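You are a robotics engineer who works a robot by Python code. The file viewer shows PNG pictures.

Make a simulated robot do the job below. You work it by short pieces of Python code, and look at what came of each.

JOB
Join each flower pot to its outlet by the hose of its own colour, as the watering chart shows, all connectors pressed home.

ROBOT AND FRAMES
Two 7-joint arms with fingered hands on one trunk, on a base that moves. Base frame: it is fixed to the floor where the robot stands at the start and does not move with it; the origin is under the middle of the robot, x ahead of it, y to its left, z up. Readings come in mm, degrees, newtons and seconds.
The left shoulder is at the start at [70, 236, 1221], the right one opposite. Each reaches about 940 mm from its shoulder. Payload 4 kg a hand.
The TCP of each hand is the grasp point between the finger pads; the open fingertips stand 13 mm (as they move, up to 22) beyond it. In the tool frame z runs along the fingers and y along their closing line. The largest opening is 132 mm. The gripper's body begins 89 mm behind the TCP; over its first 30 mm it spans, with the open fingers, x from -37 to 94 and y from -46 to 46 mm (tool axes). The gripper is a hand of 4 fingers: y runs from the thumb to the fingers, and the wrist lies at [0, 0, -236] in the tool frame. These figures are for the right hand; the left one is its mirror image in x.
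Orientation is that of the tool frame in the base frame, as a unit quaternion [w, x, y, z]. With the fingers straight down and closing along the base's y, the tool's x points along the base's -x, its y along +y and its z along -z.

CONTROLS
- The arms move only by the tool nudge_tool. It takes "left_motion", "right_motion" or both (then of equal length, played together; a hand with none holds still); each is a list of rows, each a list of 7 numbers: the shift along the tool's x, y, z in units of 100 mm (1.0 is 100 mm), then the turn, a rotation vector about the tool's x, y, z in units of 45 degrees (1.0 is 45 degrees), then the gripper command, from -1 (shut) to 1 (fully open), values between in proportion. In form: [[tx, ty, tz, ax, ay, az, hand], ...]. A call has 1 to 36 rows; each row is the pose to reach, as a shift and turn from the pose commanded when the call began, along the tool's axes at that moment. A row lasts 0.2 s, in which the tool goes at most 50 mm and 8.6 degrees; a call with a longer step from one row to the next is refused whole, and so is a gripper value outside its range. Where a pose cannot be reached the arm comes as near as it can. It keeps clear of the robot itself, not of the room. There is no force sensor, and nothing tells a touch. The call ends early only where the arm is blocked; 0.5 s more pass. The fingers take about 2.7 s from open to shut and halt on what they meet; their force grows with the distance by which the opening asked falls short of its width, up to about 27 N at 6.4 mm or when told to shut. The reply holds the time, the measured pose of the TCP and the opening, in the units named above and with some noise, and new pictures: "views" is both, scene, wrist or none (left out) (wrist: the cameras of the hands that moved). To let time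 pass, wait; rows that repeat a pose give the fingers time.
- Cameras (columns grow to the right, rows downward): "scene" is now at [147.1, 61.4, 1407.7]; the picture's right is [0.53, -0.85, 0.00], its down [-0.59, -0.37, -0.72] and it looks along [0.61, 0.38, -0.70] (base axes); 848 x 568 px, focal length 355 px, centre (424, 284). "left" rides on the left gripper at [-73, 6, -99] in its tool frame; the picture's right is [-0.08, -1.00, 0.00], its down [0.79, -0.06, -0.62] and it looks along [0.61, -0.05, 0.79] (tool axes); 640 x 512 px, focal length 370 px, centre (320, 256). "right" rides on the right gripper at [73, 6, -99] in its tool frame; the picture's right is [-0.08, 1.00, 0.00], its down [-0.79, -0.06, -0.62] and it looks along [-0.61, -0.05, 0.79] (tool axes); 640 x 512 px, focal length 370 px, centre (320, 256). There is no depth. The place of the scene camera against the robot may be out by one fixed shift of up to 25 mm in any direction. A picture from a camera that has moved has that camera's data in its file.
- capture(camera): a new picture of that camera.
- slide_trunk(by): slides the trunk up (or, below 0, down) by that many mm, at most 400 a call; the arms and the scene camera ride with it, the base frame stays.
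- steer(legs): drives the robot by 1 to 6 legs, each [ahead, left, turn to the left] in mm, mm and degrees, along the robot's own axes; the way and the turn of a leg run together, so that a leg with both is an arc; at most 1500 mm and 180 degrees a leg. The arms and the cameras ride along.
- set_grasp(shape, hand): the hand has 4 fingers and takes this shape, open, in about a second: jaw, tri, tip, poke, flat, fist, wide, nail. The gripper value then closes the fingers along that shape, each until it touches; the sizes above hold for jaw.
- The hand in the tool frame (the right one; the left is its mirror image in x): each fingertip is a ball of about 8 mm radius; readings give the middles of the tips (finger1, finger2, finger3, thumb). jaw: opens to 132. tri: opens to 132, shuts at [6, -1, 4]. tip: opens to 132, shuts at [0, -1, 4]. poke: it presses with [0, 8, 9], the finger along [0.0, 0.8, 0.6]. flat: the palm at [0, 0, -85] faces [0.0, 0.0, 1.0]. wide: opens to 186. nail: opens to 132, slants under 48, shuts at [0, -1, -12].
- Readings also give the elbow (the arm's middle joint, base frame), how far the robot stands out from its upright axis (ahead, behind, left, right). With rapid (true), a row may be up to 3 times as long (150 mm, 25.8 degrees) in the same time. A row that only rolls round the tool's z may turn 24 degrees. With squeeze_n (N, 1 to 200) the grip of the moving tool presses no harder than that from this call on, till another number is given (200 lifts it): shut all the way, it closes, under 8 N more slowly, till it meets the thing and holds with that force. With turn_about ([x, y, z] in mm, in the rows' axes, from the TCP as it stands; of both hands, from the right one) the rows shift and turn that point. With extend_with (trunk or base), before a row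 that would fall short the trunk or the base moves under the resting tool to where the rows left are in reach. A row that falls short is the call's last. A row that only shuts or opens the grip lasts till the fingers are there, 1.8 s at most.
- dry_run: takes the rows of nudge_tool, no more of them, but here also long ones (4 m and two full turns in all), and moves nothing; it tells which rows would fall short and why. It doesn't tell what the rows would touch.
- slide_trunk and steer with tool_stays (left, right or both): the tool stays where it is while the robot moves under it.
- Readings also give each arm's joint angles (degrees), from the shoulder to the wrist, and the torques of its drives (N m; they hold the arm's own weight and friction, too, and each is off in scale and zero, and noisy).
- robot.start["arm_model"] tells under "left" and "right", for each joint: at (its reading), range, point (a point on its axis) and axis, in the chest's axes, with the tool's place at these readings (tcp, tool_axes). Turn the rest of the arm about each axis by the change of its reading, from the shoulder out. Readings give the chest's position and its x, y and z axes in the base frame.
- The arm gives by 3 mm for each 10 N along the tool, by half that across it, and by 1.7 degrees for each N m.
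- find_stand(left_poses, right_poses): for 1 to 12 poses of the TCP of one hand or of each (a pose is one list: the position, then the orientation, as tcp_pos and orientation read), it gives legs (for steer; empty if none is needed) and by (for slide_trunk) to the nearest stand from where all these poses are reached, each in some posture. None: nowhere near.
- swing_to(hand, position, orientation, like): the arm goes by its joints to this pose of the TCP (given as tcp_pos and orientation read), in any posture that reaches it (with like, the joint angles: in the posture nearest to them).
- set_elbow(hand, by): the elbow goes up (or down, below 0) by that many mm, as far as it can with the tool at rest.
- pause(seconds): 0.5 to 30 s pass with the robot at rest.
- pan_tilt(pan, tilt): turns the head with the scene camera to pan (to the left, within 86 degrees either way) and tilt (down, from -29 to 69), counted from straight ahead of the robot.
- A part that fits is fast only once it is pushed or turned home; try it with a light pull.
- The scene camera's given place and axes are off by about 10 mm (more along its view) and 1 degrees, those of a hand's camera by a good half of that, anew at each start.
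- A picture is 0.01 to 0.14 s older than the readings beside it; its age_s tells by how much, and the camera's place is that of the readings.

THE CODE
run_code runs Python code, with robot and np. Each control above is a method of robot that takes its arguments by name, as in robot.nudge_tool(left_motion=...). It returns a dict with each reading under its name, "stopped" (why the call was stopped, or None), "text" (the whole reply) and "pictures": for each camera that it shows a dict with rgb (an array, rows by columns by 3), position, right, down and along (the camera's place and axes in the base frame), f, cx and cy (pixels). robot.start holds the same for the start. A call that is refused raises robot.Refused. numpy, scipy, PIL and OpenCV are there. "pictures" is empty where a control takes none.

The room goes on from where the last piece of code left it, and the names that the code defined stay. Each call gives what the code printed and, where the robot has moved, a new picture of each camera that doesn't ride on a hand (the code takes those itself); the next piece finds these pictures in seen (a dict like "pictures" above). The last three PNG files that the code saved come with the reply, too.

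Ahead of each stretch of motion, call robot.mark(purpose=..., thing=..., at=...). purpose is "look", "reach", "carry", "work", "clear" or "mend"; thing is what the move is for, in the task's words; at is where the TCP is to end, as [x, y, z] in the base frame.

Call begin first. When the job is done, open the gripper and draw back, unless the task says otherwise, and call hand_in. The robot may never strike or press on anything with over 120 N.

Request:
begin()

```text
The code runs in /workdir/runs/start0.
t: 0.0
left_tcp_pos: [326.6, 455.5, 1184.2]
left_orientation: [-0.001, 0.0, 1.0, -0.001]
left_finger_gap: 131.8
left_shape: jaw
left_fingertips: [[-23.5, 74.1, 5.1], [0.3, 73.8, 5.2], [22.5, 72.7, 5.1], [0.0, -76.0, 4.2]]
left_joint angles: [16.9, 144.0, -5.7, 119.7, -72.9, 51.9, -153.3]
left_joint torques: [5.55, 11.19, 4.66, -6.03, -0.23, 0.2, 0.04]
left_elbow: [19.5, 443.3, 1495.6]
right_tcp_pos: [403.1, 81.1, 1132.2]
right_orientation: [0.0, 0.0, 1.0, -0.001]
right_finger_gap: 132.0
right_shape: jaw
right_fingertips: [[22.7, 73.8, 4.8], [-0.6, 74.1, 5.3], [-24.0, 74.1, 4.5], [0.1, -75.6, 4.3]]
right_joint angles: [144.0, -0.4, -109.3, 101.0, -57.7, 49.0, 106.5]
right_joint torques: [13.74, 8.88, 5.6, -7.01, 0.07, 0.05, -0.09]
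right_elbow: [284.2, -202.2, 1494.5]
trunk travel left (down, up): [-700.0, 240.0]
robot x, y, heading: [3.8, -0.8, 0.1]
stands out: [454.0, 288.0, 538.0, 298.0]
chest position: [3.0, 3.0, 1218.8]
chest axes: [[1.0, 0.0, -0.0021], [0.0, 1.0, -0.0018], [0.0021, 0.0018, 1.0]]
head pan, tilt: [32.0, 43.9]
at 0 s; pictures: scene
```

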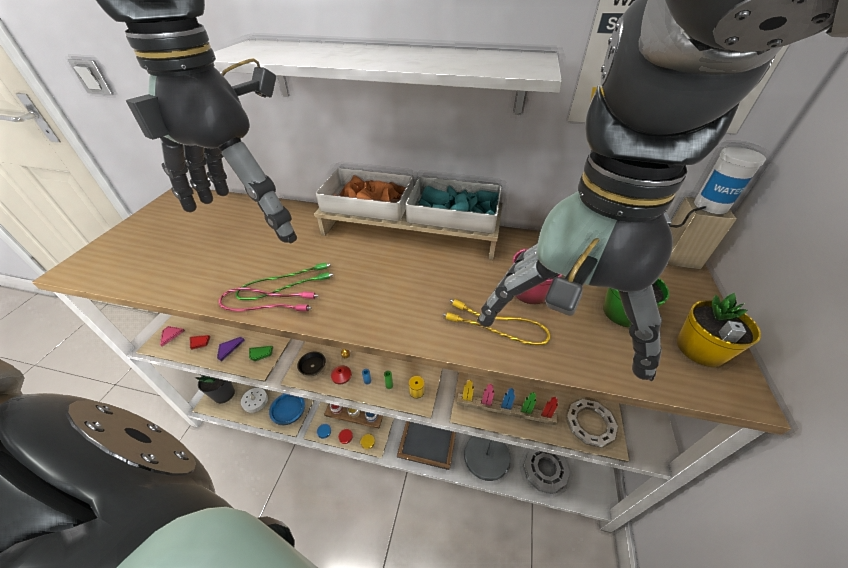

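```python
from PIL import Image
import json
print(robot.start.keys())
print(json.dumps(robot.start['arm_model'], default=str))
def save(p,name,scale=1):
    im=Image.fromarray(p['rgb'])
    if scale!=1: im=im.resize((int(im.width*scale),int(im.height*scale)),Image.LANCZOS)
    im.save(name)
for c in ['scene','left','right']:
    r=robot.capture(camera=c)
    p=r['pictures'][c]
    print(c,{k:v for k,v in p.items() if k!='rgb'})
    save(p,c+'.png',2 if c=='scene' else 1.5)
print(r['text'])
```

```text
dict_keys(['stopped', 'text', 't', 'left_tcp_pos', 'left_orientation', 'left_finger_gap', 'left_shape', 'left_fingertips', 'left_joint angles', 'left_joint torques', 'left_elbow', 'right_tcp_pos', 'right_orientation', 'right_finger_gap', 'right_shape', 'right_fingertips', 'right_joint angles', 'right_joint torques', 'right_elbow', 'trunk travel left (down, up)', 'robot x, y, heading', 'stands out', 'chest position', 'chest axes', 'head pan, tilt', 'pictures', 'arm_model'])
{"left": {"at": [16.86, 143.97, -5.7, 119.66, -72.86, 51.91, -153.35], "range": [[-66.0, 170.0], [-23.0, 147.0], [-147.0, 147.0], [2.0, 144.0], [-84.0, 84.0], [-115.0, 115.0], [-172.0, 172.0]], "point": [[67.4, 160.1, 0.7], [67.4, 233.4, 0.8], [42.8, 294.5, 81.5], [15.7, 439.7, 277.2], [292.9, 395.1, 251.8], [320.8, 450.4, 203.6], [321.0, 450.5, 148.6]], "axis": [[0.0, -1.0, -0.0018], [0.9564, -0.0005, 0.2922], [0.2363, -0.5869, -0.7744], [0.076, 0.8057, -0.5874], [-0.2741, -0.5495, -0.7892], [-0.8937, 0.4486, -0.002], [-0.0034, -0.0022, 1.0]], "slides": [false, false, false, false, false, false, false], "tcp": [321.6, 450.9, -32.7], "tool_axes": [[-1.0, 0.0, -0.0034], [0.0, 1.0, 0.0022], [0.0034, 0.0022, -1.0]]}, "right": {"at": [143.98, -0.4, -109.26, 100.99, -57.73, 49.03, 106.53], "range": [[-66.0, 170.0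], [-23.0, 147.0], [-147.0, 147.0], [2.0, 144.0], [-84.0, 84.0], [-115.0, 115.0], [-172.0, 172.0]], "point": [[67.4, -164.4, 0.1], [67.4, -237.7, 0.0], [128.5, -237.1, 84.4], [279.3, -206.1, 275.2], [340.0, 59.2, 201.5], [397.0, 76.2, 150.3], [397.2, 76.3, 95.3]], "axis": [[0.0, -1.0, -0.0018], [0.8101, 0.001, -0.5863], [0.5863, 0.0056, 0.8101], [-0.7662, 0.3288, 0.5522], [0.6257, 0.1856, 0.7577], [-0.2851, 0.9585, 0.0007], [0.0036, 0.0018, -1.0]], "slides": [false, false, false, false, false, false, false], "tcp": [397.8, 76.6, -86.0], "tool_axes": [[-1.0, -0.0005, -0.0036], [-0.0005, 1.0, 0.0018], [0.0036, 0.0018, -1.0]]}}
scene {'position': array([ 147.1,   61.4, 1407.7]), 'right': array([ 5.306e-01, -8.476e-01,  4.000e-04]), 'down': array([-0.5897, -0.3695, -0.7182]), 'along': array([ 0.6089,  0.3809, -0.6959]), 'f': 355.2, 'cx': 424.0, 'cy': 284.0, 'age_s': 0.024}
left {'position': array([ 399.5,  461. , 1282.1]), 'right': array([ 0.0772, -0.997 ,  0.0011]), 'down': array([-0.7837, -0.0599,  0.6182]), 'along': array([-0.6164, -0.0486, -0.7859]), 'f': 369.8, 'cx': 320.0, 'cy': 256.0, 'age_s': 0.045}
right {'position': array([ 330. ,   87.1, 1230.8]), 'right': array([ 0.0782,  0.9969, -0.0026]), 'down': array([ 0.7863, -0.06  ,  0.6149]), 'along': array([ 0.6129, -0.0502, -0.7887]), 'f': 369.8, 'cx': 320.0, 'cy': 256.0, 'age_s': 0.02}
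taken
at 0 s; pictures: scene.png, left.png, right.png
```

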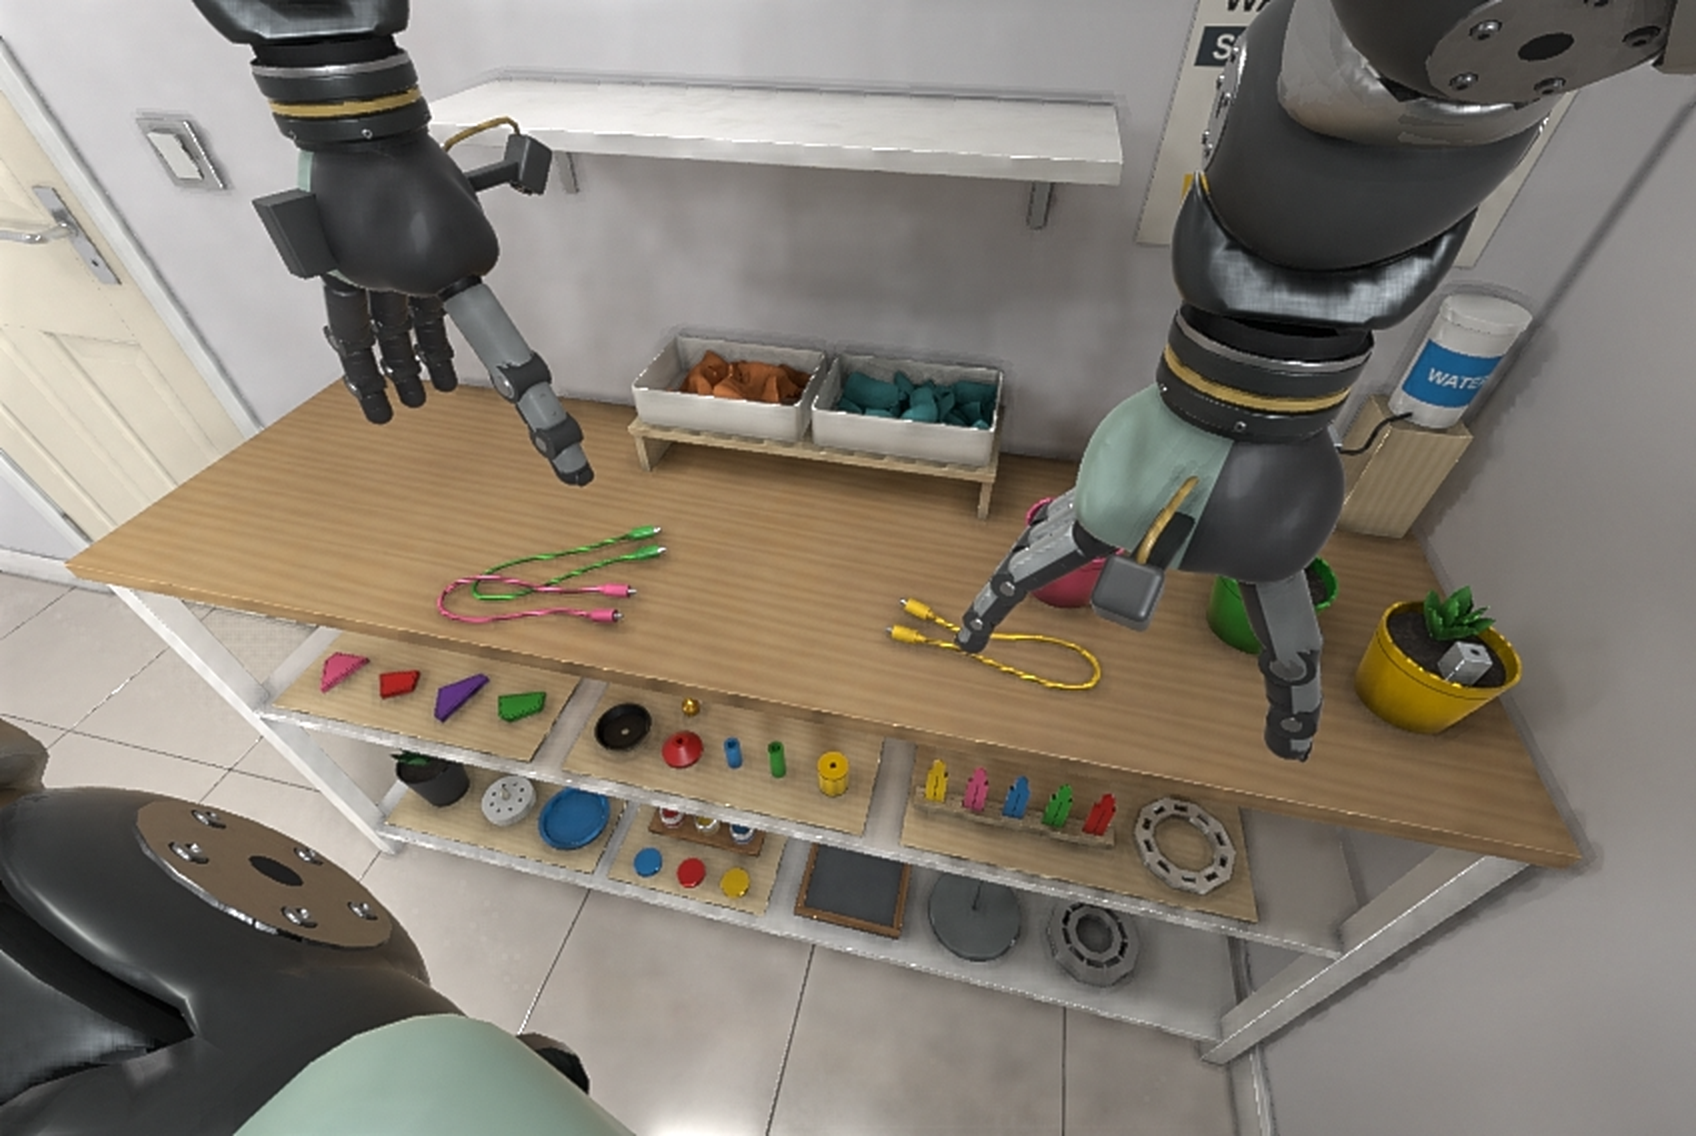

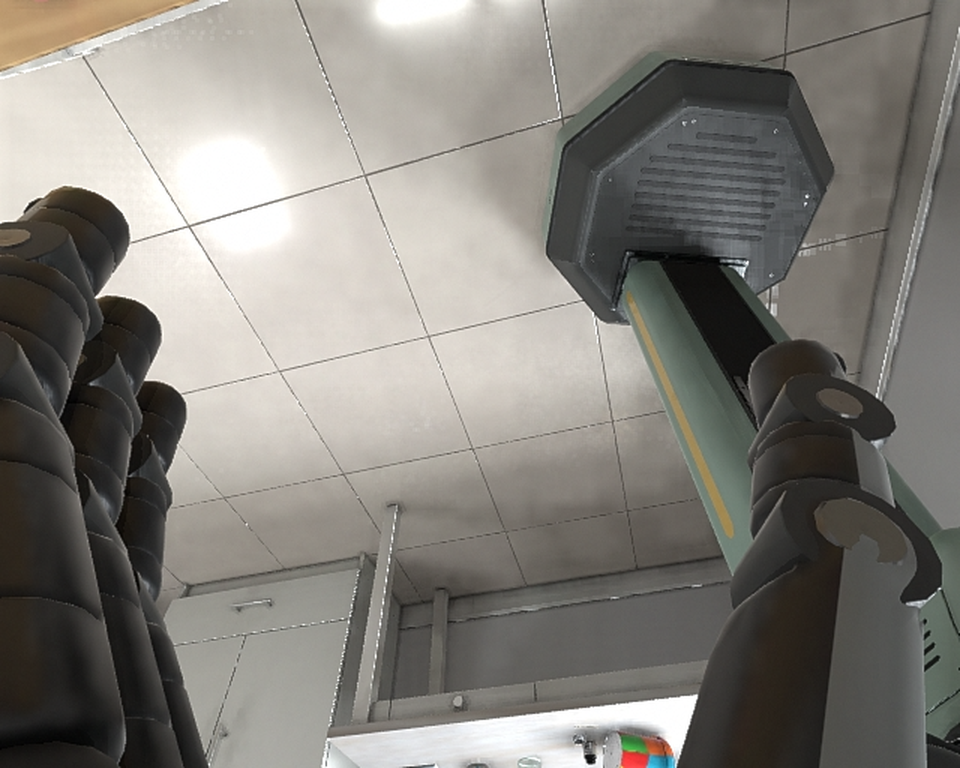

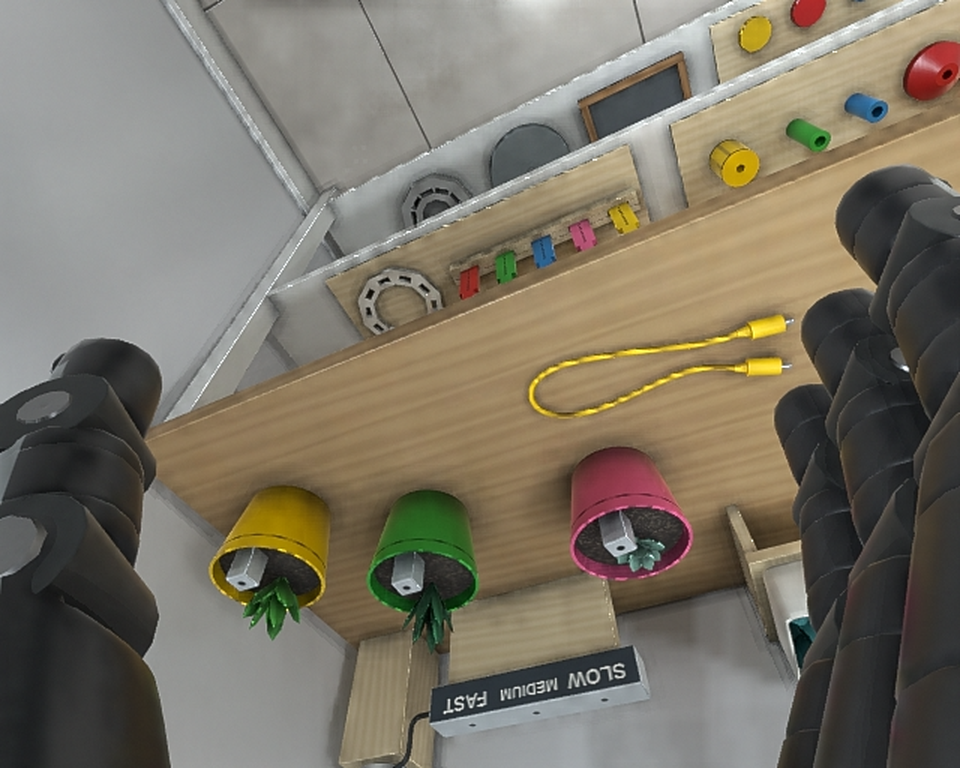

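```python
from scipy.spatial.transform import Rotation as R, Slerp
import cv2
P0={c:robot.capture(camera=c)['pictures'][c] for c in ['scene','left','right']}
def ray(p,u,v):
    d=np.array(p['along'])+np.array(p['right'])*(u-p['cx'])/p['f']+np.array(p['down'])*(v-p['cy'])/p['f']
    return np.array(p['position'],float),d/np.linalg.norm(d)
def onz(p,u,v,z):
    o,d=ray(p,u,v); return o+d*(z-o[2])/d[2]
def tri(obs):
    A=np.zeros((3,3));b=np.zeros(3);rs=[]
    for p,u,v in obs:
        o,d=ray(p,u,v);M=np.eye(3)-np.outer(d,d);A+=M;b+=M@o;rs.append((o,M))
    x=np.linalg.solve(A,b)
    return x,[float(np.linalg.norm(M@(x-o))) for o,M in rs]
def proj(p,X):
    d=np.array(X,float)-np.array(p['position']);z=d@np.array(p['along'])
    return np.array([p['cx']+p['f']*(d@np.array(p['right']))/z,p['cy']+p['f']*(d@np.array(p['down']))/z])
def crop(p,box,name,s=4,grid=False):
    im=Image.fromarray(p['rgb']).crop(box).resize((int((box[2]-box[0])*s),int((box[3]-box[1])*s)),Image.BICUBIC)
    im.save(name); return im
np.set_printoptions(precision=1,suppress=True)
S,Rr=P0['scene'],P0['right']
for n,a,b in [('yc1',(905,633),(768,326)),('yc2',(915,608),(765,367)),('ysock',(1472,652),(241,583)),('corner',(1580,855),(147,433)),('yloop',(1100,672),(531,395)),('yellow disc',(735,883),(755,35))]:
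    print(n,tri([(S,a[0]/2,a[1]/2),(Rr,b[0]/1.5,b[1]/1.5)]))
crop(S,(540,0,848,300),'a.png',4)
crop(Rr,(120,180,560,512),'b.png',3)
crop(S,(200,240,360,330),'c.png',8)
```

```text
yc1 (array([494.2, 224.2, 974.7]), [6.4486479983438745, 6.448647998343926])
yc2 (array([517.9, 227.1, 980. ]), [5.825238647200995, 5.825238647201098])
ysock (array([ 810.8, -200.7,  903.8]), [9.965597197992716, 9.965597197992798])
corner (array([ 811.2, -404.9,  685.2]), [6.262310195413914, 6.262310195413657])
yloop (array([ 487.3,   85.5, 1031.3]), [12.618946662968614, 12.618946662968572])
yellow disc (array([455.3, 477.4, 245.4]), [13.32879207960257, 13.328792079602362])
at 0 s; pictures: a.png, b.png, c.png
```

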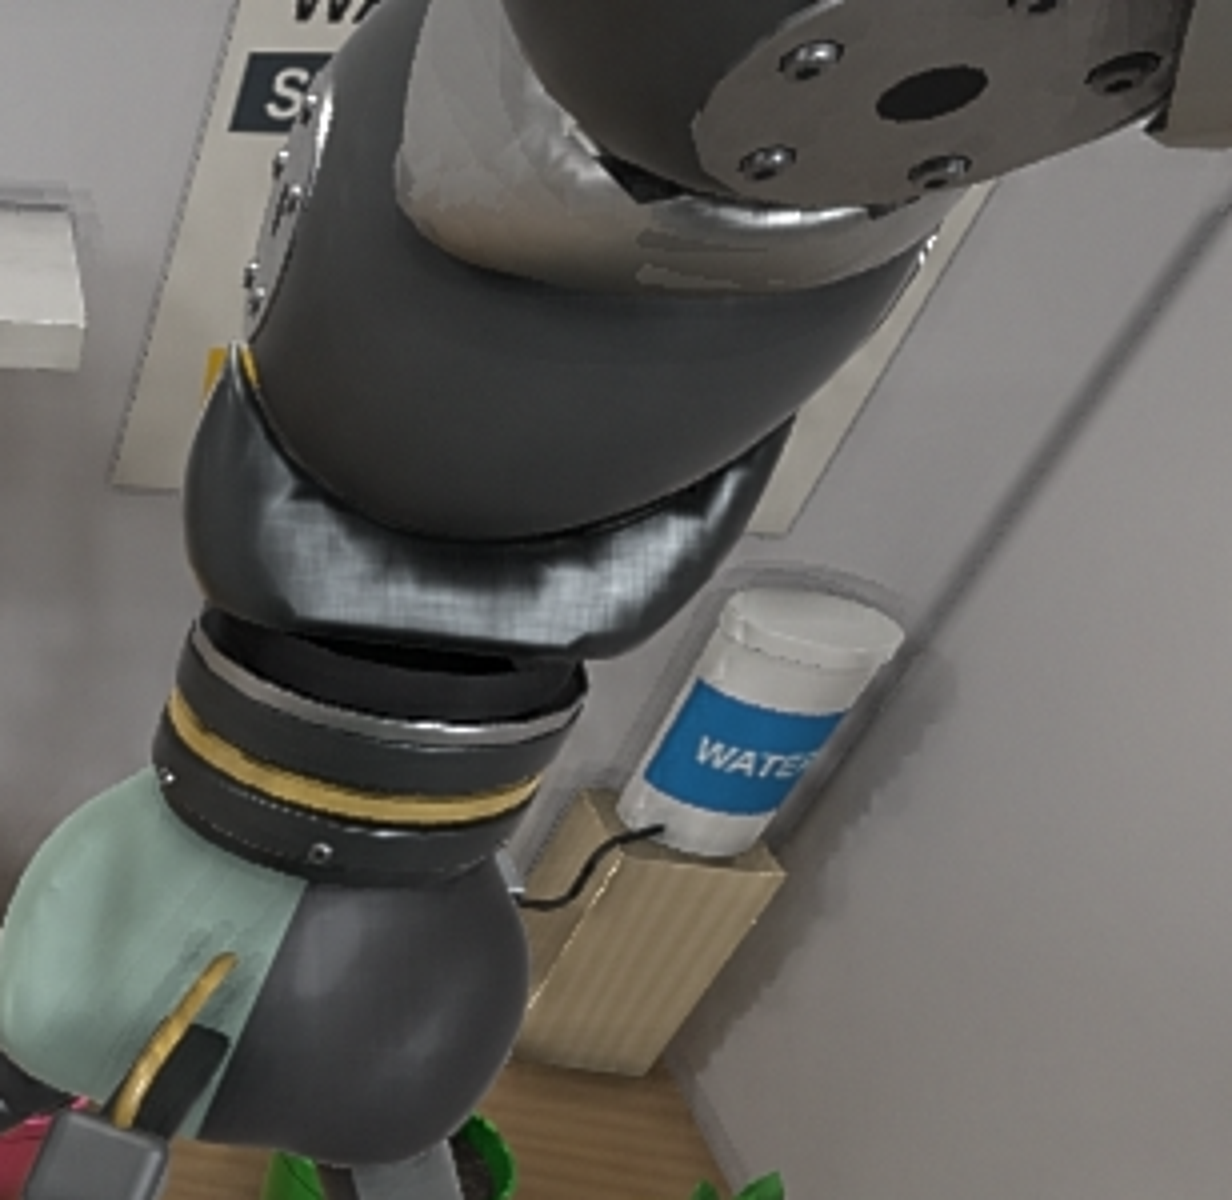

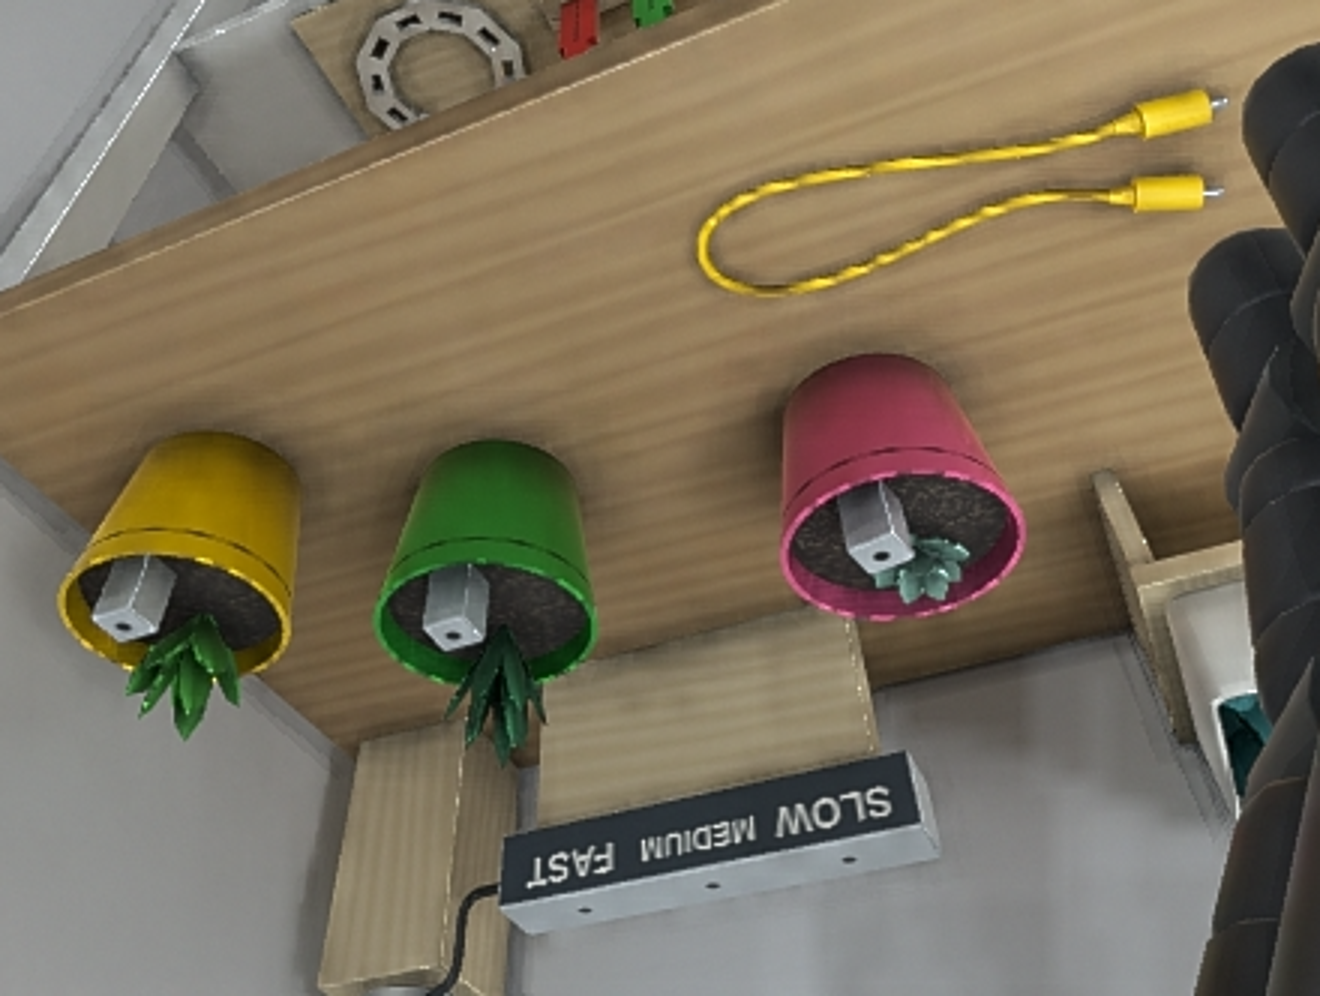

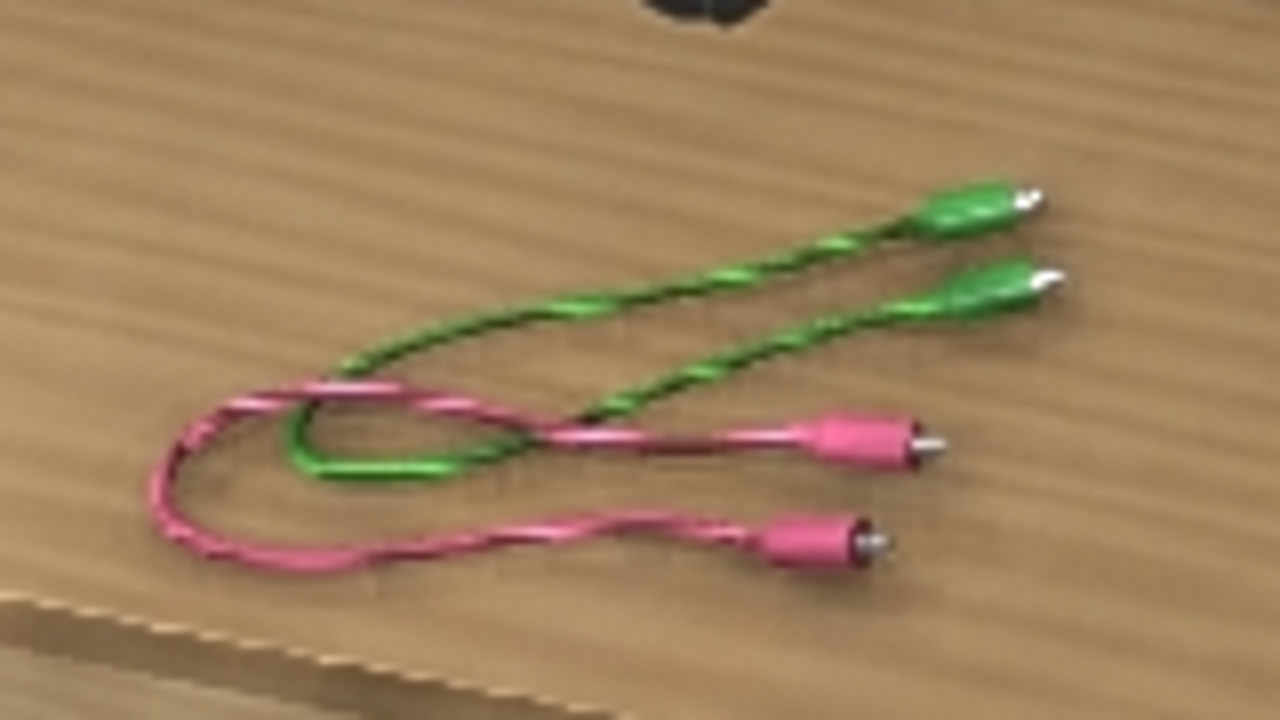

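```python
fl=onz(S,1207/2,1062/2,0); fl2=onz(S,385/2,852/2,0); print(fl,fl2)
print(onz(Rr,335/1.5,190/1.5,0))
for z in [700,750,800,850,900]:
    print(z,'cornerR',onz(S,1580/2,855/2,z),onz(Rr,147/1.5,433/1.5,z),'cornerL',onz(S,68/2,567/2,z),'backL',onz(S,335/2,380/2,z),'yc1',onz(S,905/2,633/2,z+8),onz(Rr,768/1.5,326/1.5,z+8))
    print('   legtop',proj(S,[fl[0],fl[1],z])*2,proj(S,[fl2[0],fl2[1],z])*2)
```

```text
[ 697.1 -297.1    0. ] [ 186.2 1186.1    0. ]
[ 719.5 -268.5    0. ]
700 cornerR [ 805.8 -399.4  700. ] [ 790.2 -386.6  700. ] cornerL [ 174.7 1396.8  700. ] backL [ 681.  1586.6  700. ] yc1 [696.1 317.8 708. ] [679.6 376.9 708. ]
   legtop [1460.3  893.3] [146.6 620.3]
750 cornerR [ 759.3 -366.8  750. ] [ 746.9 -342.   750. ] cornerL [ 172.8 1302.5  750. ] backL [ 643.2 1478.8  750. ] yc1 [656.8 299.5 758. ] [646.2 349.2 758. ]
   legtop [1492.8  871.7] [119.7 594.3]
800 cornerR [ 712.7 -334.3  800. ] [ 703.5 -297.3  800. ] cornerL [ 170.8 1208.1  800. ] backL [ 605.5 1371.1  800. ] yc1 [617.6 281.2 808. ] [612.7 321.5 808. ]
   legtop [1528.9  847.7] [ 90.8 566.2]
850 cornerR [ 666.2 -301.7  850. ] [ 660.2 -252.7  850. ] cornerL [ 168.9 1113.8  850. ] backL [ 567.8 1263.3  850. ] yc1 [578.4 262.8 858. ] [579.3 293.8 858. ]
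   legtop [1569.4  820.8] [ 59.5 535.8]
900 cornerR [ 619.6 -269.2  900. ] [ 616.8 -208.1  900. ] cornerL [ 166.9 1019.4  900. ] backL [ 530.1 1155.6  900. ] yc1 [539.2 244.5 908. ] [545.9 266.1 908. ]
   legtop [1614.9  790.5] [ 25.4 502.7]
at 0 s; pictures: none, as the robot has not moved
```

```python
ZT=810
TH=np.radians(19.3); U=np.array([np.cos(TH),np.sin(TH),0]); V=np.array([-np.sin(TH),np.cos(TH),0]); Z=np.array([0,0,1.]); O=np.array([700,-310,0.])
def B(X): X=np.array(X)-O; return np.array([X@U,X@V,X[2]])
def W(u,v,z): return O+u*U+v*V+z*Z
def Wd(u,v,z): return u*U+v*V+z*Z
for n,a in [('cornerR',(1580,855)),('cornerL',(68,567)),('backL',(335,380)),('backR',(1415,535)),('y1',(905,633)),('y1pin',(886,630)),('y2',(915,608)),('yloop',(1100,672)),('p1',(606,616)),('p1pin',(623,616)),('p1back',(590,615)),('p2',(616,591)),('p2pin',(637,591)),('p2back',(600,589)),('ploop',(438,602)),('g1',(647,552)),('g1pin',(666,549)),('g1back',(634,556)),('g2',(644,533)),('g2pin',(661,529)),('g2back',(630,535)),('rackleg',(983,517)),('rackleg2',(645,472))]:
    print(n,B(onz(S,a[0]/2,a[1]/2,ZT+(7 if n[0] in 'ypg' else 0))))
def rr(x,y): return (120+x/3,180+y/3)
for n,a,h in [('corner',(0,0),0),('y1',(1175,113),7),('y1pin',(1228,102),7),('y2',(1168,193),7),('yloop',(700,250),3),('ypotfront',(215,432),0),('gpotfront',(500,438),0),('ppotfront',(875,352),0),('standL',(850,605),0),('standR',(545,665),0),('backR',(350,755),0),('back2',(1130,632),0),('ysock',(122,625),110),('gsock',(455,635),110),('psock',(880,555),110),('fast',(585,910),200),('med',(712,886),200),('slow',(850,860),200),('ypotrim',(178,600),95),('gpotrim',(487,620),95),('ppotrim',(902,545),95)]:
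    uv=rr(*a) if n!='corner' else (147/1.5,433/1.5)
    print(n,B(onz(Rr,*uv,ZT+h)))
AM=robot.start['arm_model']
def fk(hand,q):
    m=AM[hand]; Rm=np.eye(3); t=np.zeros(3); pts=[];axs=[]
    for i in range(7):
        a=np.array(m['axis'][i]);a=a/np.linalg.norm(a);p=np.array(m['point'][i])
        pts.append(Rm@p+t);axs.append(Rm@a)
        Ri=R.from_rotvec(a*np.radians(q[i]-m['at'][i])).as_matrix()
        t=Rm@(p-Ri@p)+t; Rm=Rm@Ri
    return Rm@np.array(m['tcp'])+t, Rm@np.array(m['tool_axes']).T, np.array(pts),np.array(axs)
print(fk('right',robot.start['right_joint angles'])[:2])
print(robot.dry_run(right_motion=[[0,0,1,0,0,0,1]]))
```

```text
cornerR [ -2.6 -17.9 810. ]
cornerL [  -4.3 1590.   810. ]
backL [ 452.2 1600.   810. ]
backR [420.6 -20.1 810. ]
y1 [109.9 584.4 817. ]
y1pin [109.5 605.4 817. ]
y2 [149.  579.5 817. ]
yloop [102.1 378.2 817. ]
p1 [ 60.7 914.2 817. ]
p1pin [ 64.9 895.6 817. ]
p1back [ 58.1 932.3 817. ]
p2 [ 99.  920.7 817. ]
p2pin [104.4 897.  817. ]
p2back [ 97.9 940.3 817. ]
ploop [  38.2 1110.5  817. ]
g1 [168.7 913.6 817. ]
g1pin [178.9 893.1 817. ]
g1back [158.5 926.  817. ]
g2 [200.6 932.  817. ]
g2pin [212.5 914.2 817. ]
g2back [193.2 947.5 817. ]
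rackleg [335.  518.4 810. ]
rackleg2 [328.6 990.  810. ]
corner [  2.3  22.1 810. ]
y1 [119.4 621.7 817. ]
y1pin [122.8 643.3 817. ]
y2 [163.2 613.9 817. ]
yloop [111.5 403.6 813. ]
ypotfront [128.  106.9 810. ]
gpotfront [196.7 251.4 810. ]
ppotfront [215.7 462.9 810. ]
standL [433.3 387.4 810. ]
standR [418.5 173.6 810. ]
backR [472.7 -17.5 810. ]
back2 [538.5 550.5 810. ]
ysock [136.1  82.3 920. ]
gsock [209.6 228.9 920. ]
psock [230.  439.7 920. ]
fast [ 319.9  251.4 1010. ]
med [ 318.6  317.4 1010. ]
slow [ 317.3  384.4 1010. ]
ypotrim [146.6 102.6 905. ]
gpotrim [224.7 237.5 905. ]
ppotrim [248.2 448.6 905. ]
(array([398. ,  76.5, -86.1]), array([[-1., -0.,  0.],
       [-0.,  1.,  0.],
       [-0.,  0., -1.]]))
{'stopped': None, 'text': 'every row is in reach\nright fingertips at the last pose, as now bent (base frame): [[379.0, 153.0, 1028.0], [402.0, 153.0, 1028.0], [425.0, 153.0, 1028.0], [402.0, 4.0, 1029.0]]', 'every row is in reach': '', 'right fingertips at the last pose, as now bent (base frame)': [[379.0, 153.0, 1028.0], [402.0, 153.0, 1028.0], [425.0, 153.0, 1028.0], [402.0, 4.0, 1029.0]], 'pictures': {}}
at 0 s; pictures: scene
```

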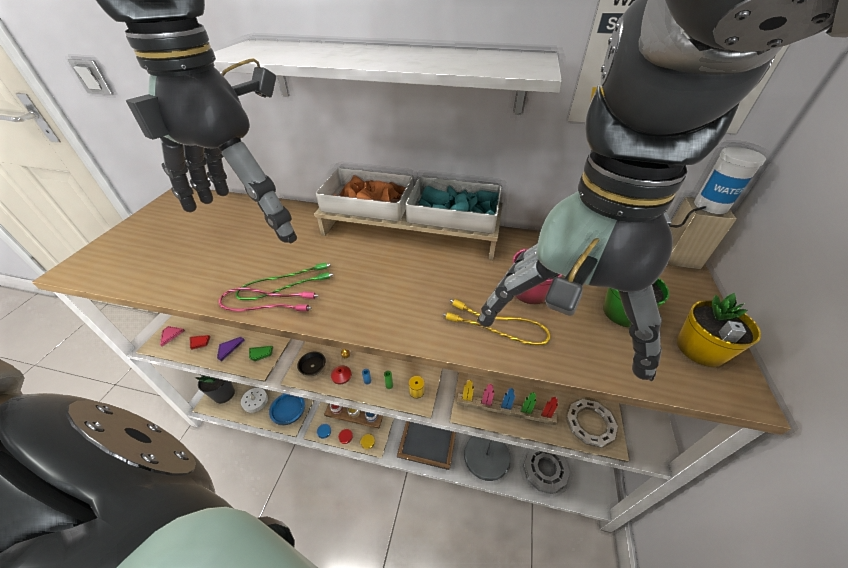

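```python
from scipy.optimize import least_squares
def toolR(pin,alpha,zhint,hand='right'):
    # pin: world direction of the plug; alpha: angle of pin out of the tool's x axis toward z ; zhint: side (perp. to pin) to which the fingers point
    p=np.array(pin,float);p/=np.linalg.norm(p); n=np.array(zhint,float);n-=p*(n@p);n/=np.linalg.norm(n)
    a=np.radians(alpha); z=p*np.sin(a)+n*np.cos(a); x=p*np.cos(a)-n*np.sin(a)
    if hand=='left': x=-x
    return np.column_stack([x,np.cross(z,x),z])
def chestT(u,v,hd,zc=1219):
    return W(u,v,zc), R.from_euler('z',TH+np.radians(hd)).as_matrix()
def iks(hand,pos,Rt,ch,n=40,seed=0):
    c,Rc=ch; pl=Rc.T@(pos-c); Rl=Rc.T@Rt; rg=np.array(AM[hand]['range']); rs=np.random.RandomState(seed); out=[]
    for k in range(n):
        q0=rg[:,0]+(rg[:,1]-rg[:,0])*rs.uniform(.1,.9,7)
        def f(q):
            p,Rm,_,_=fk(hand,q); return np.r_[(p-pl)/5,R.from_matrix(Rm@Rl.T).as_rotvec()*57]
        s=least_squares(f,q0,bounds=(rg[:,0],rg[:,1]),max_nfev=40)
        if s.cost<0.05:
            _,_,pts,_=fk(hand,s.x); out.append((s.x,c+Rc@pts[3],min((s.x-rg[:,0]).min(),(rg[:,1]-s.x).min())))
    return sorted(out,key=lambda o:o[1][2])
def hd(a): a=np.radians(a); return Wd(np.cos(a),np.sin(a),0)
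import time
t0=time.time()
ch=chestT(-430,650,0)
for n,pos,Rt in [('pick',W(119,620,820),toolR(hd(81),45,-Z)),('ypot-30',W(136,82,950),toolR(-Z,45,hd(-30))),('slow',W(318,384,1040),toolR(-Z,45,hd(0)))]:
    print(n)
    o=iks('right',pos,Rt,ch,16)
    for q,e,m in o: print('  ',q.round(),B(e).round(),round(m))
print(time.time()-t0)
```

```text
pick
   [ 32.  21. -23.  87. -84. -21. 122.] [-164.  301.  955.] 0
   [ 38.  30. -39.  90. -72. -11. 128.] [-151.  256.  990.] 12
   [ 62.  42. -81.  95. -45.   5. 143.] [-113.  203. 1094.] 29
   [ 101.  -23.  147.   89.   75.  -14. -148.] [ -37.  532. 1259.] 0
ypot-30
   [ 21.   6.  42. 112. -24. -87. -81.] [-220.  357.  906.] 28
   [  25.   15.   19.  106.   81.  -89. -163.] [-196.  313.  929.] 3
   [ 12.  46.  22. 106. -84. -61.  15.] [-285.  154.  998.] 0
   [  6.  67.   7. 108. -69. -47.  28.] [-317.   91. 1092.] 15
   [  7.  75.  -1. 109. -63. -43.  32.] [-321.   77. 1133.] 21
   [ 21.  84. -23. 110. -56. -39.  38.] [-319.   68. 1184.] 28
   [ 21.  84. -23. 110. -56. -39.  38.] [-319.   68. 1185.] 28
   [ 48.  87. -52. 110. -54. -37.  40.] [-317.   67. 1202.] 30
   [ 70.  87. -76. 110. -53. -37.  41.] [-315.   67. 1210.] 31
   [-64.  93.  56. 110. -51. -36.  42.] [-313.   67. 1223.] 2
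   [ 98. -14. 105. 110.  53. -37. 122.] [ -21.  467. 1262.] 9
   [134.  15. 146. 113.  14. -24.  92.] [-107.  306. 1431.] 1
slow
   [ 39.  -0.   4.  97.   3. -91. -97.] [-118.  412.  970.] 23
   [ 43.  -2.  15.  94. -47. -92. -58.] [-104.  416.  985.] 21
   [ 49.  -1.  19.  87. -81. -92. -28.] [ -82.  407. 1012.] 3
   [ 49.  -1.  19.  87. -82. -92. -27.] [ -81.  407. 1014.] 2
   [ 60.  32. -28.  86. -84. -54.  16.] [ -87.  239. 1094.] 0
   [ 60.  33. -28.  86. -84. -54.  17.] [ -87.  238. 1095.] 0
   [ 61.  33. -30.  86. -83. -53.  17.] [ -87.  235. 1098.] 1
   [ 72.  42. -51.  89. -75. -41.  25.] [ -94.  200. 1152.] 9
   [ 78.  44. -61.  89. -71. -37.  28.] [ -97.  191. 1176.] 13
   [ 83.  46. -70.  90. -68. -33.  31.] [ -99.  185. 1199.] 16
   [ 97.  47. -92.  92. -60. -26.  38.] [-103.  181. 1251.] 24
   [130. -23. 147.  96.  32.  -9. 110.] [ -95.  530. 1410.] 0
   [130. -22. 147.  95.  32.  -9. 109.] [ -95.  526. 1411.] 0
17.186690092086792
at 0 s; pictures: none, as the robot has not moved
```

```python
ST={}
def upd(r):
    for k,v in r.items():
        if k not in ('pictures','text'): ST[k]=v
    return r
upd(robot.start)
robot.mark(purpose='reach',thing='yellow hose',at=W(-27,780,1132).round().tolist())
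r=upd(robot.steer(legs=[[93,198,19.2]]))
print(r['text'])
print(B(list(r['robot x, y, heading'][:2])+[0]))
P1={c:robot.capture(camera=c)['pictures'][c] for c in ['scene','right']}
ST1=dict(ST)
save(P1['right'],'right.png',1.5)
```

```text
t: 2.3
left_tcp_pos: [209.9, 747.5, 1183.7]
left_orientation: [-0.001, -0.172, 0.985, -0.002]
left_finger_gap: 131.8
left_shape: jaw
left_fingertips: [[-23.5, 74.1, 5.1], [0.3, 73.8, 5.2], [22.5, 72.7, 5.1], [0.0, -76.0, 4.2]]
left_joint angles: [16.8, 144.0, -5.6, 119.7, -72.9, 52.0, -153.3]
left_joint torques: [5.85, 11.64, 4.88, -5.54, -0.31, 0.33, 0.11]
left_elbow: [-76.1, 631.6, 1496.7]
right_tcp_pos: [407.8, 421.0, 1131.4]
right_orientation: [-0.001, -0.172, 0.985, -0.003]
right_finger_gap: 132.0
right_shape: jaw
right_fingertips: [[22.7, 73.8, 4.8], [-0.6, 74.1, 5.3], [-24.0, 74.1, 4.5], [0.1, -75.6, 4.3]]
right_joint angles: [144.0, -0.4, -109.2, 101.0, -57.8, 49.1, 106.5]
right_joint torques: [14.26, 8.67, 5.73, -6.89, 0.01, 0.0, -0.05]
right_elbow: [389.0, 112.9, 1496.8]
trunk travel left (down, up): [-700.0, 240.0]
robot x, y, heading: [57.9, 208.3, 20.0]
stands out: [455.0, 288.0, 538.0, 297.0]
chest position: [57.9, 212.0, 1220.6]
chest axes: [[0.941, 0.3385, -0.0025], [-0.3385, 0.941, -0.0024], [0.0015, 0.0031, 1.0]]
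head pan, tilt: [32.1, 43.9]
[-434.7  701.4    0. ]
at 2 s; pictures: scene, right.png
```

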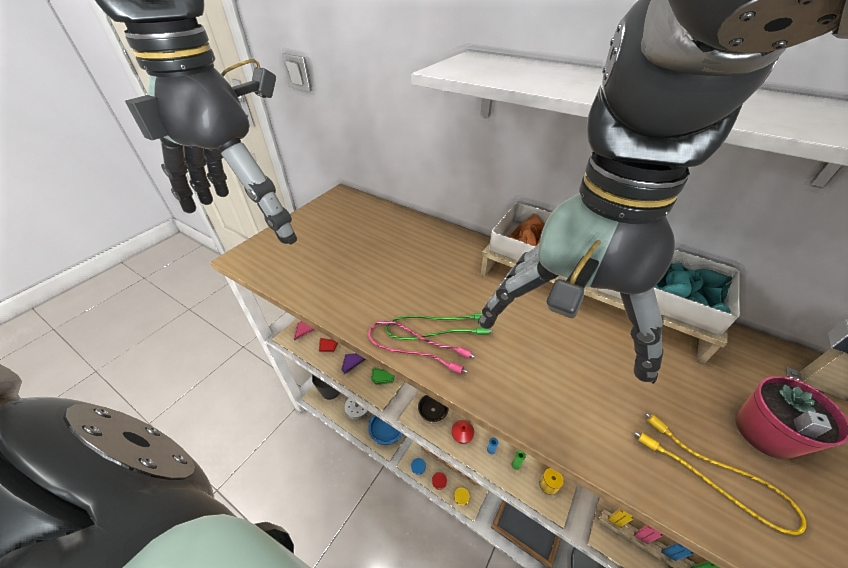

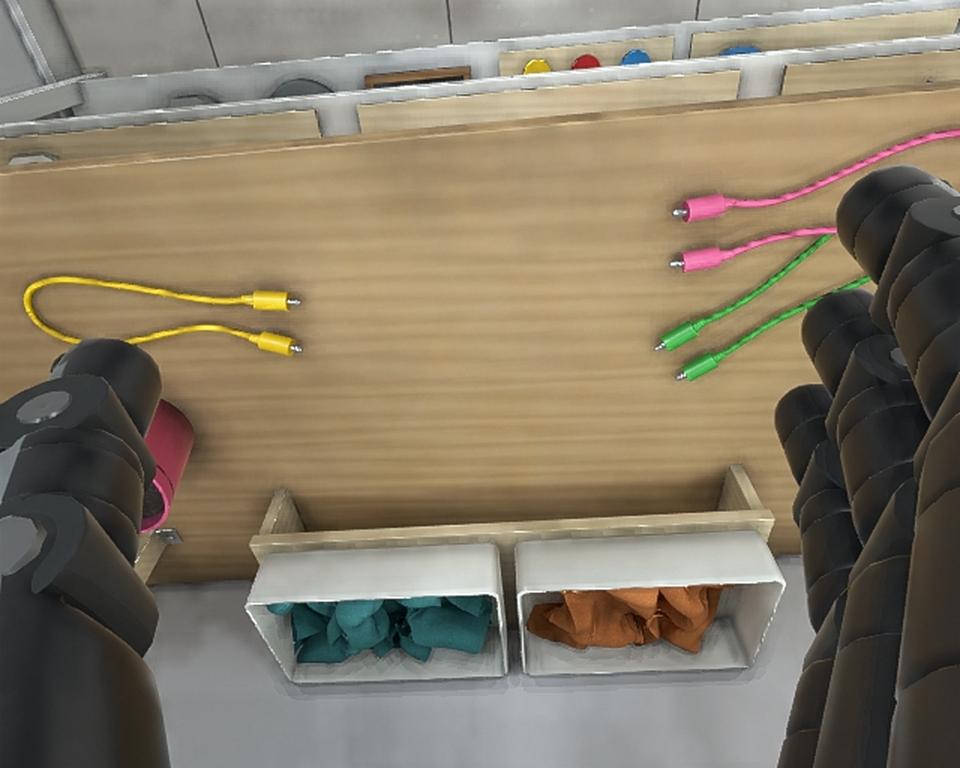

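```python
R1=P1['right'];S1=P1['scene']
for n,a,b in [('y1',rr(1175,113),(270/1.5,300/1.5)),('y1pin',rr(1228,102),(300/1.5,301/1.5)),('y2',rr(1168,193),(276/1.5,344/1.5)),('y2pin',rr(1224,192),(302/1.5,349/1.5)),('rackleg',rr(1100,470),(280/1.5,490/1.5))]:
    x,e=tri([(Rr,*a),(R1,*b)]);print(n,B(x),np.round(e,1))
for n,a,b in [('y1',(905,633),(648,442)),('y2',(915,608),(657,423)),('cornerL',(68,567),(211,263)),('backL',(335,380),(341,184)),('p1',(606,616),(456,368))]:
    x,e=tri([(S,a[0]/2,a[1]/2),(S1,*b)]);print(n,B(x),np.round(e,1))
robot.mark(purpose='look',thing='watering chart')
r=upd(robot.pan_tilt(pan=-28,tilt=30))
P2=r['pictures']
save(P2['scene'],'scene.png',2)
crop(R1,(150,180,220,250),'a.png',12)
```

```text
y1 [ 95.6 612.2 848.1] [1.2 1.2]
y1pin [100.7 633.5 844.6] [0.5 0.5]
y2 [136.2 604.9 848.3] [1.4 1.4]
y2pin [141.5 625.9 851.2] [0.6 0.6]
rackleg [319.9 552.3 841.5] [1.8 1.8]
y1 [106.6 584.3 820.1] [0.5 0.5]
y2 [144.2 578.6 824. ] [1.3 1.3]
cornerL [  13.3 1636.9  783.5] [0.1 0.1]
backL [ 384.6 1499.2  873.8] [14.1 14.1]
p1 [ 65.  917.7 811.5] [0. 0.]
at 4 s; pictures: scene, scene.png, a.png
```

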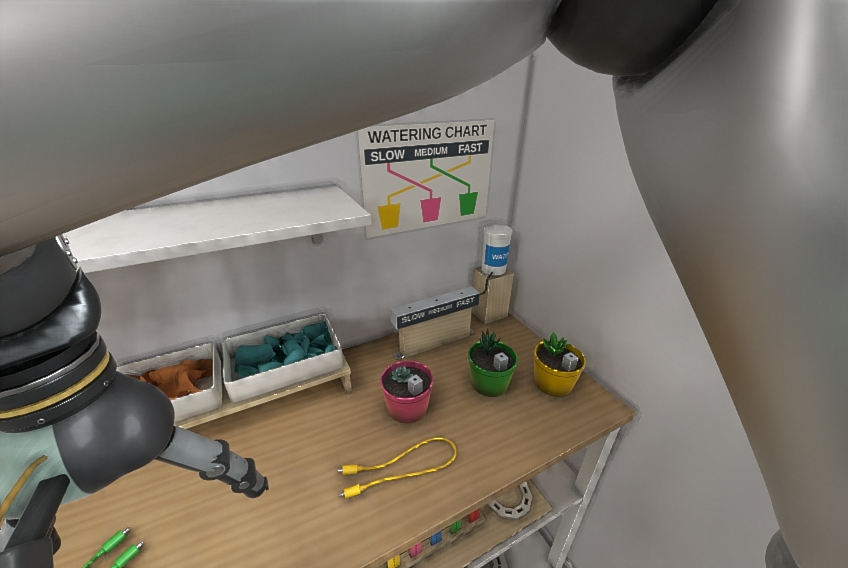

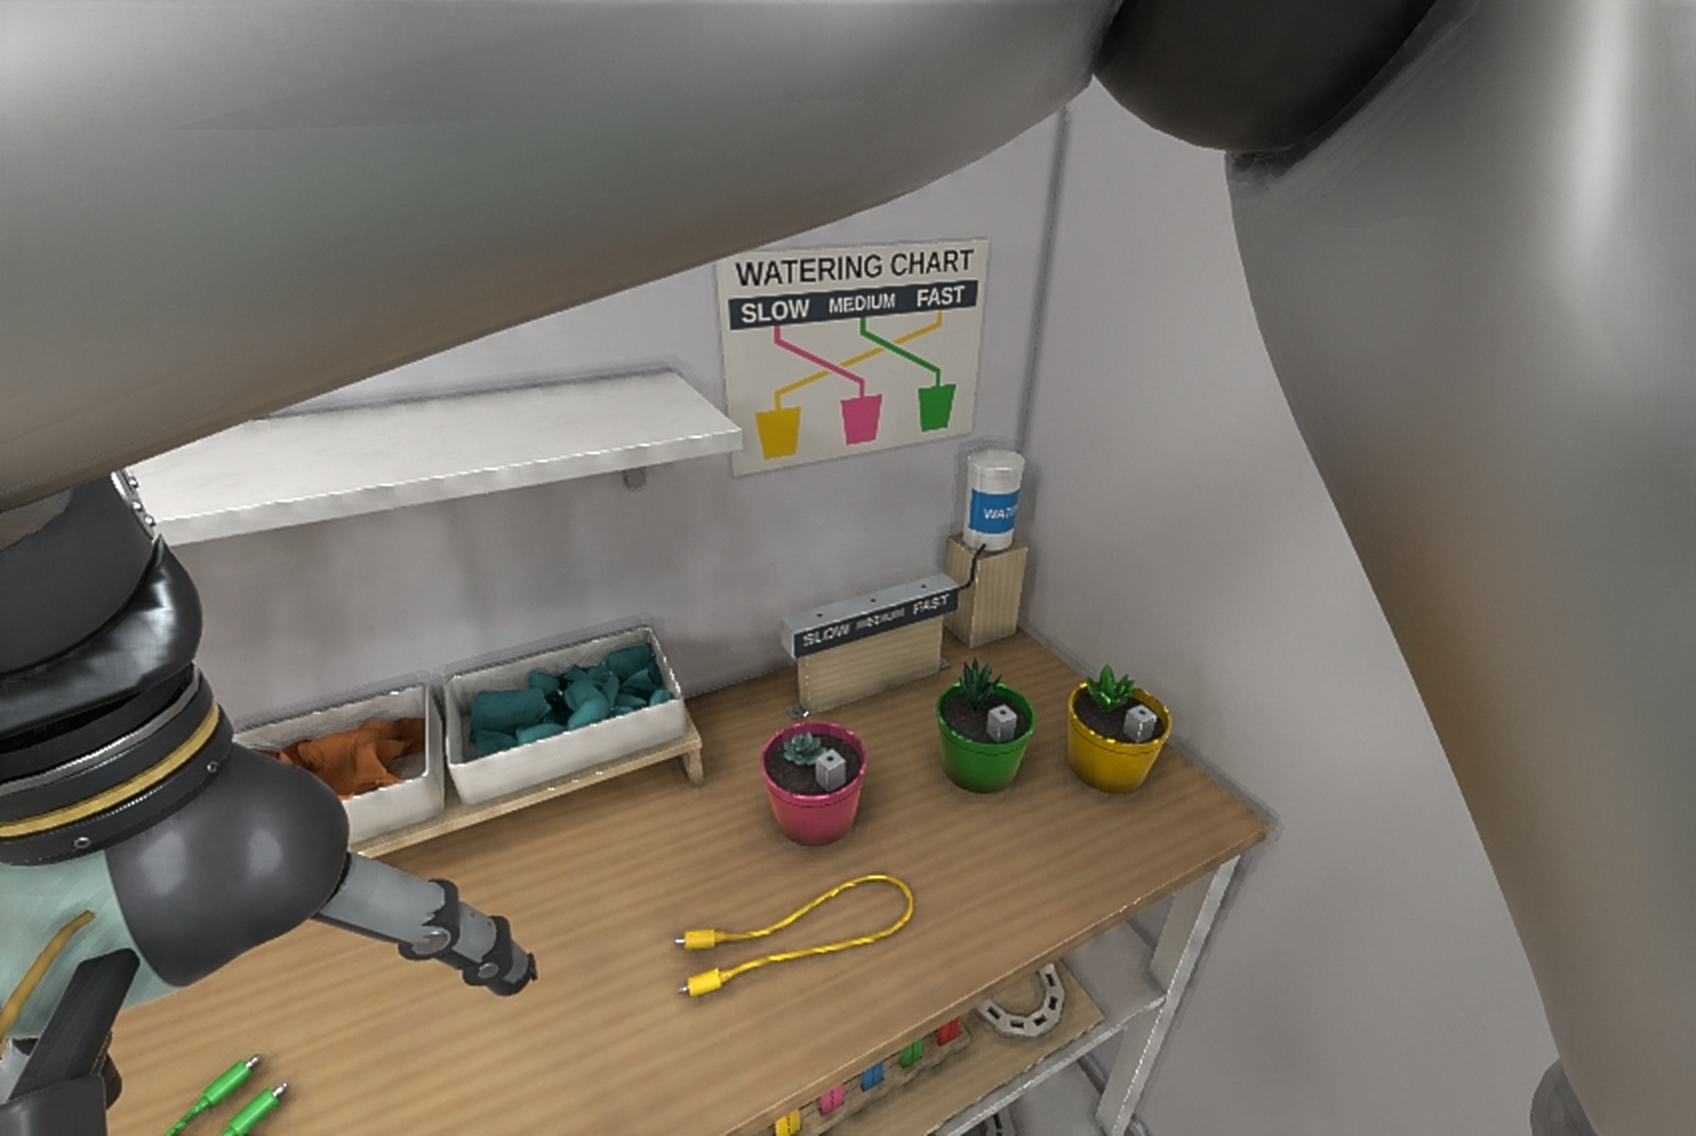

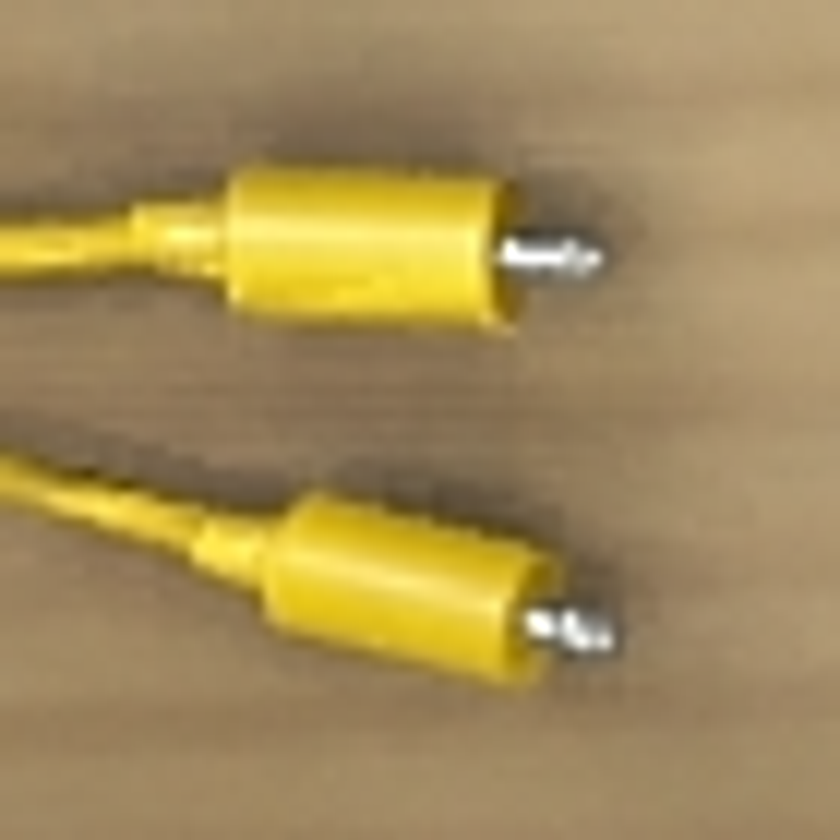

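```python
S2=P2['scene']; ST2=dict(ST)
robot.mark(purpose='reach',thing='yellow hose connector',at=W(96,612,850).round().tolist())
r=upd(robot.set_grasp(shape='tip',hand='right'))
print(r['text'])
P3={c:robot.capture(camera=c)['pictures'][c] for c in ['scene','right']}
save(P3['right'],'right.png',1.5)
crop(S2,(370,270,600,430),'a.png',6)
```

```text
t: 4.9
left_tcp_pos: [209.3, 745.8, 1184.5]
left_orientation: [-0.001, -0.172, 0.985, -0.001]
left_finger_gap: 131.8
left_shape: jaw
left_fingertips: [[-23.5, 74.1, 5.1], [0.3, 73.8, 5.2], [22.5, 72.7, 5.1], [0.0, -76.0, 4.2]]
left_joint angles: [16.8, 144.0, -5.7, 119.6, -72.9, 52.0, -153.4]
left_joint torques: [5.21, 10.93, 4.74, -5.7, -0.23, 0.21, 0.04]
left_elbow: [-76.1, 631.6, 1496.7]
right_tcp_pos: [407.7, 419.8, 1132.0]
right_orientation: [-0.001, -0.172, 0.985, -0.003]
right_finger_gap: 132.1
right_shape: tip
right_fingertips: [[23.7, 98.8, -9.2], [-0.6, 74.1, 5.3], [-23.5, 98.9, -9.6], [0.7, -76.0, 4.4]]
right_joint angles: [144.0, -0.5, -109.2, 101.0, -57.8, 49.1, 106.5]
right_joint torques: [13.74, 8.79, 5.42, -6.92, 0.07, 0.09, -0.06]
right_elbow: [391.9, 112.9, 1495.0]
trunk travel left (down, up): [-700.0, 240.0]
robot x, y, heading: [57.9, 208.0, 20.0]
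stands out: [454.0, 288.0, 538.0, 298.0]
chest position: [59.1, 210.1, 1220.5]
chest axes: [[0.941, 0.3383, -0.0021], [-0.3383, 0.941, -0.0017], [0.0014, 0.0023, 1.0]]
head pan, tilt: [-28.0, 30.0]
at 5 s; pictures: scene, right.png, a.png
```

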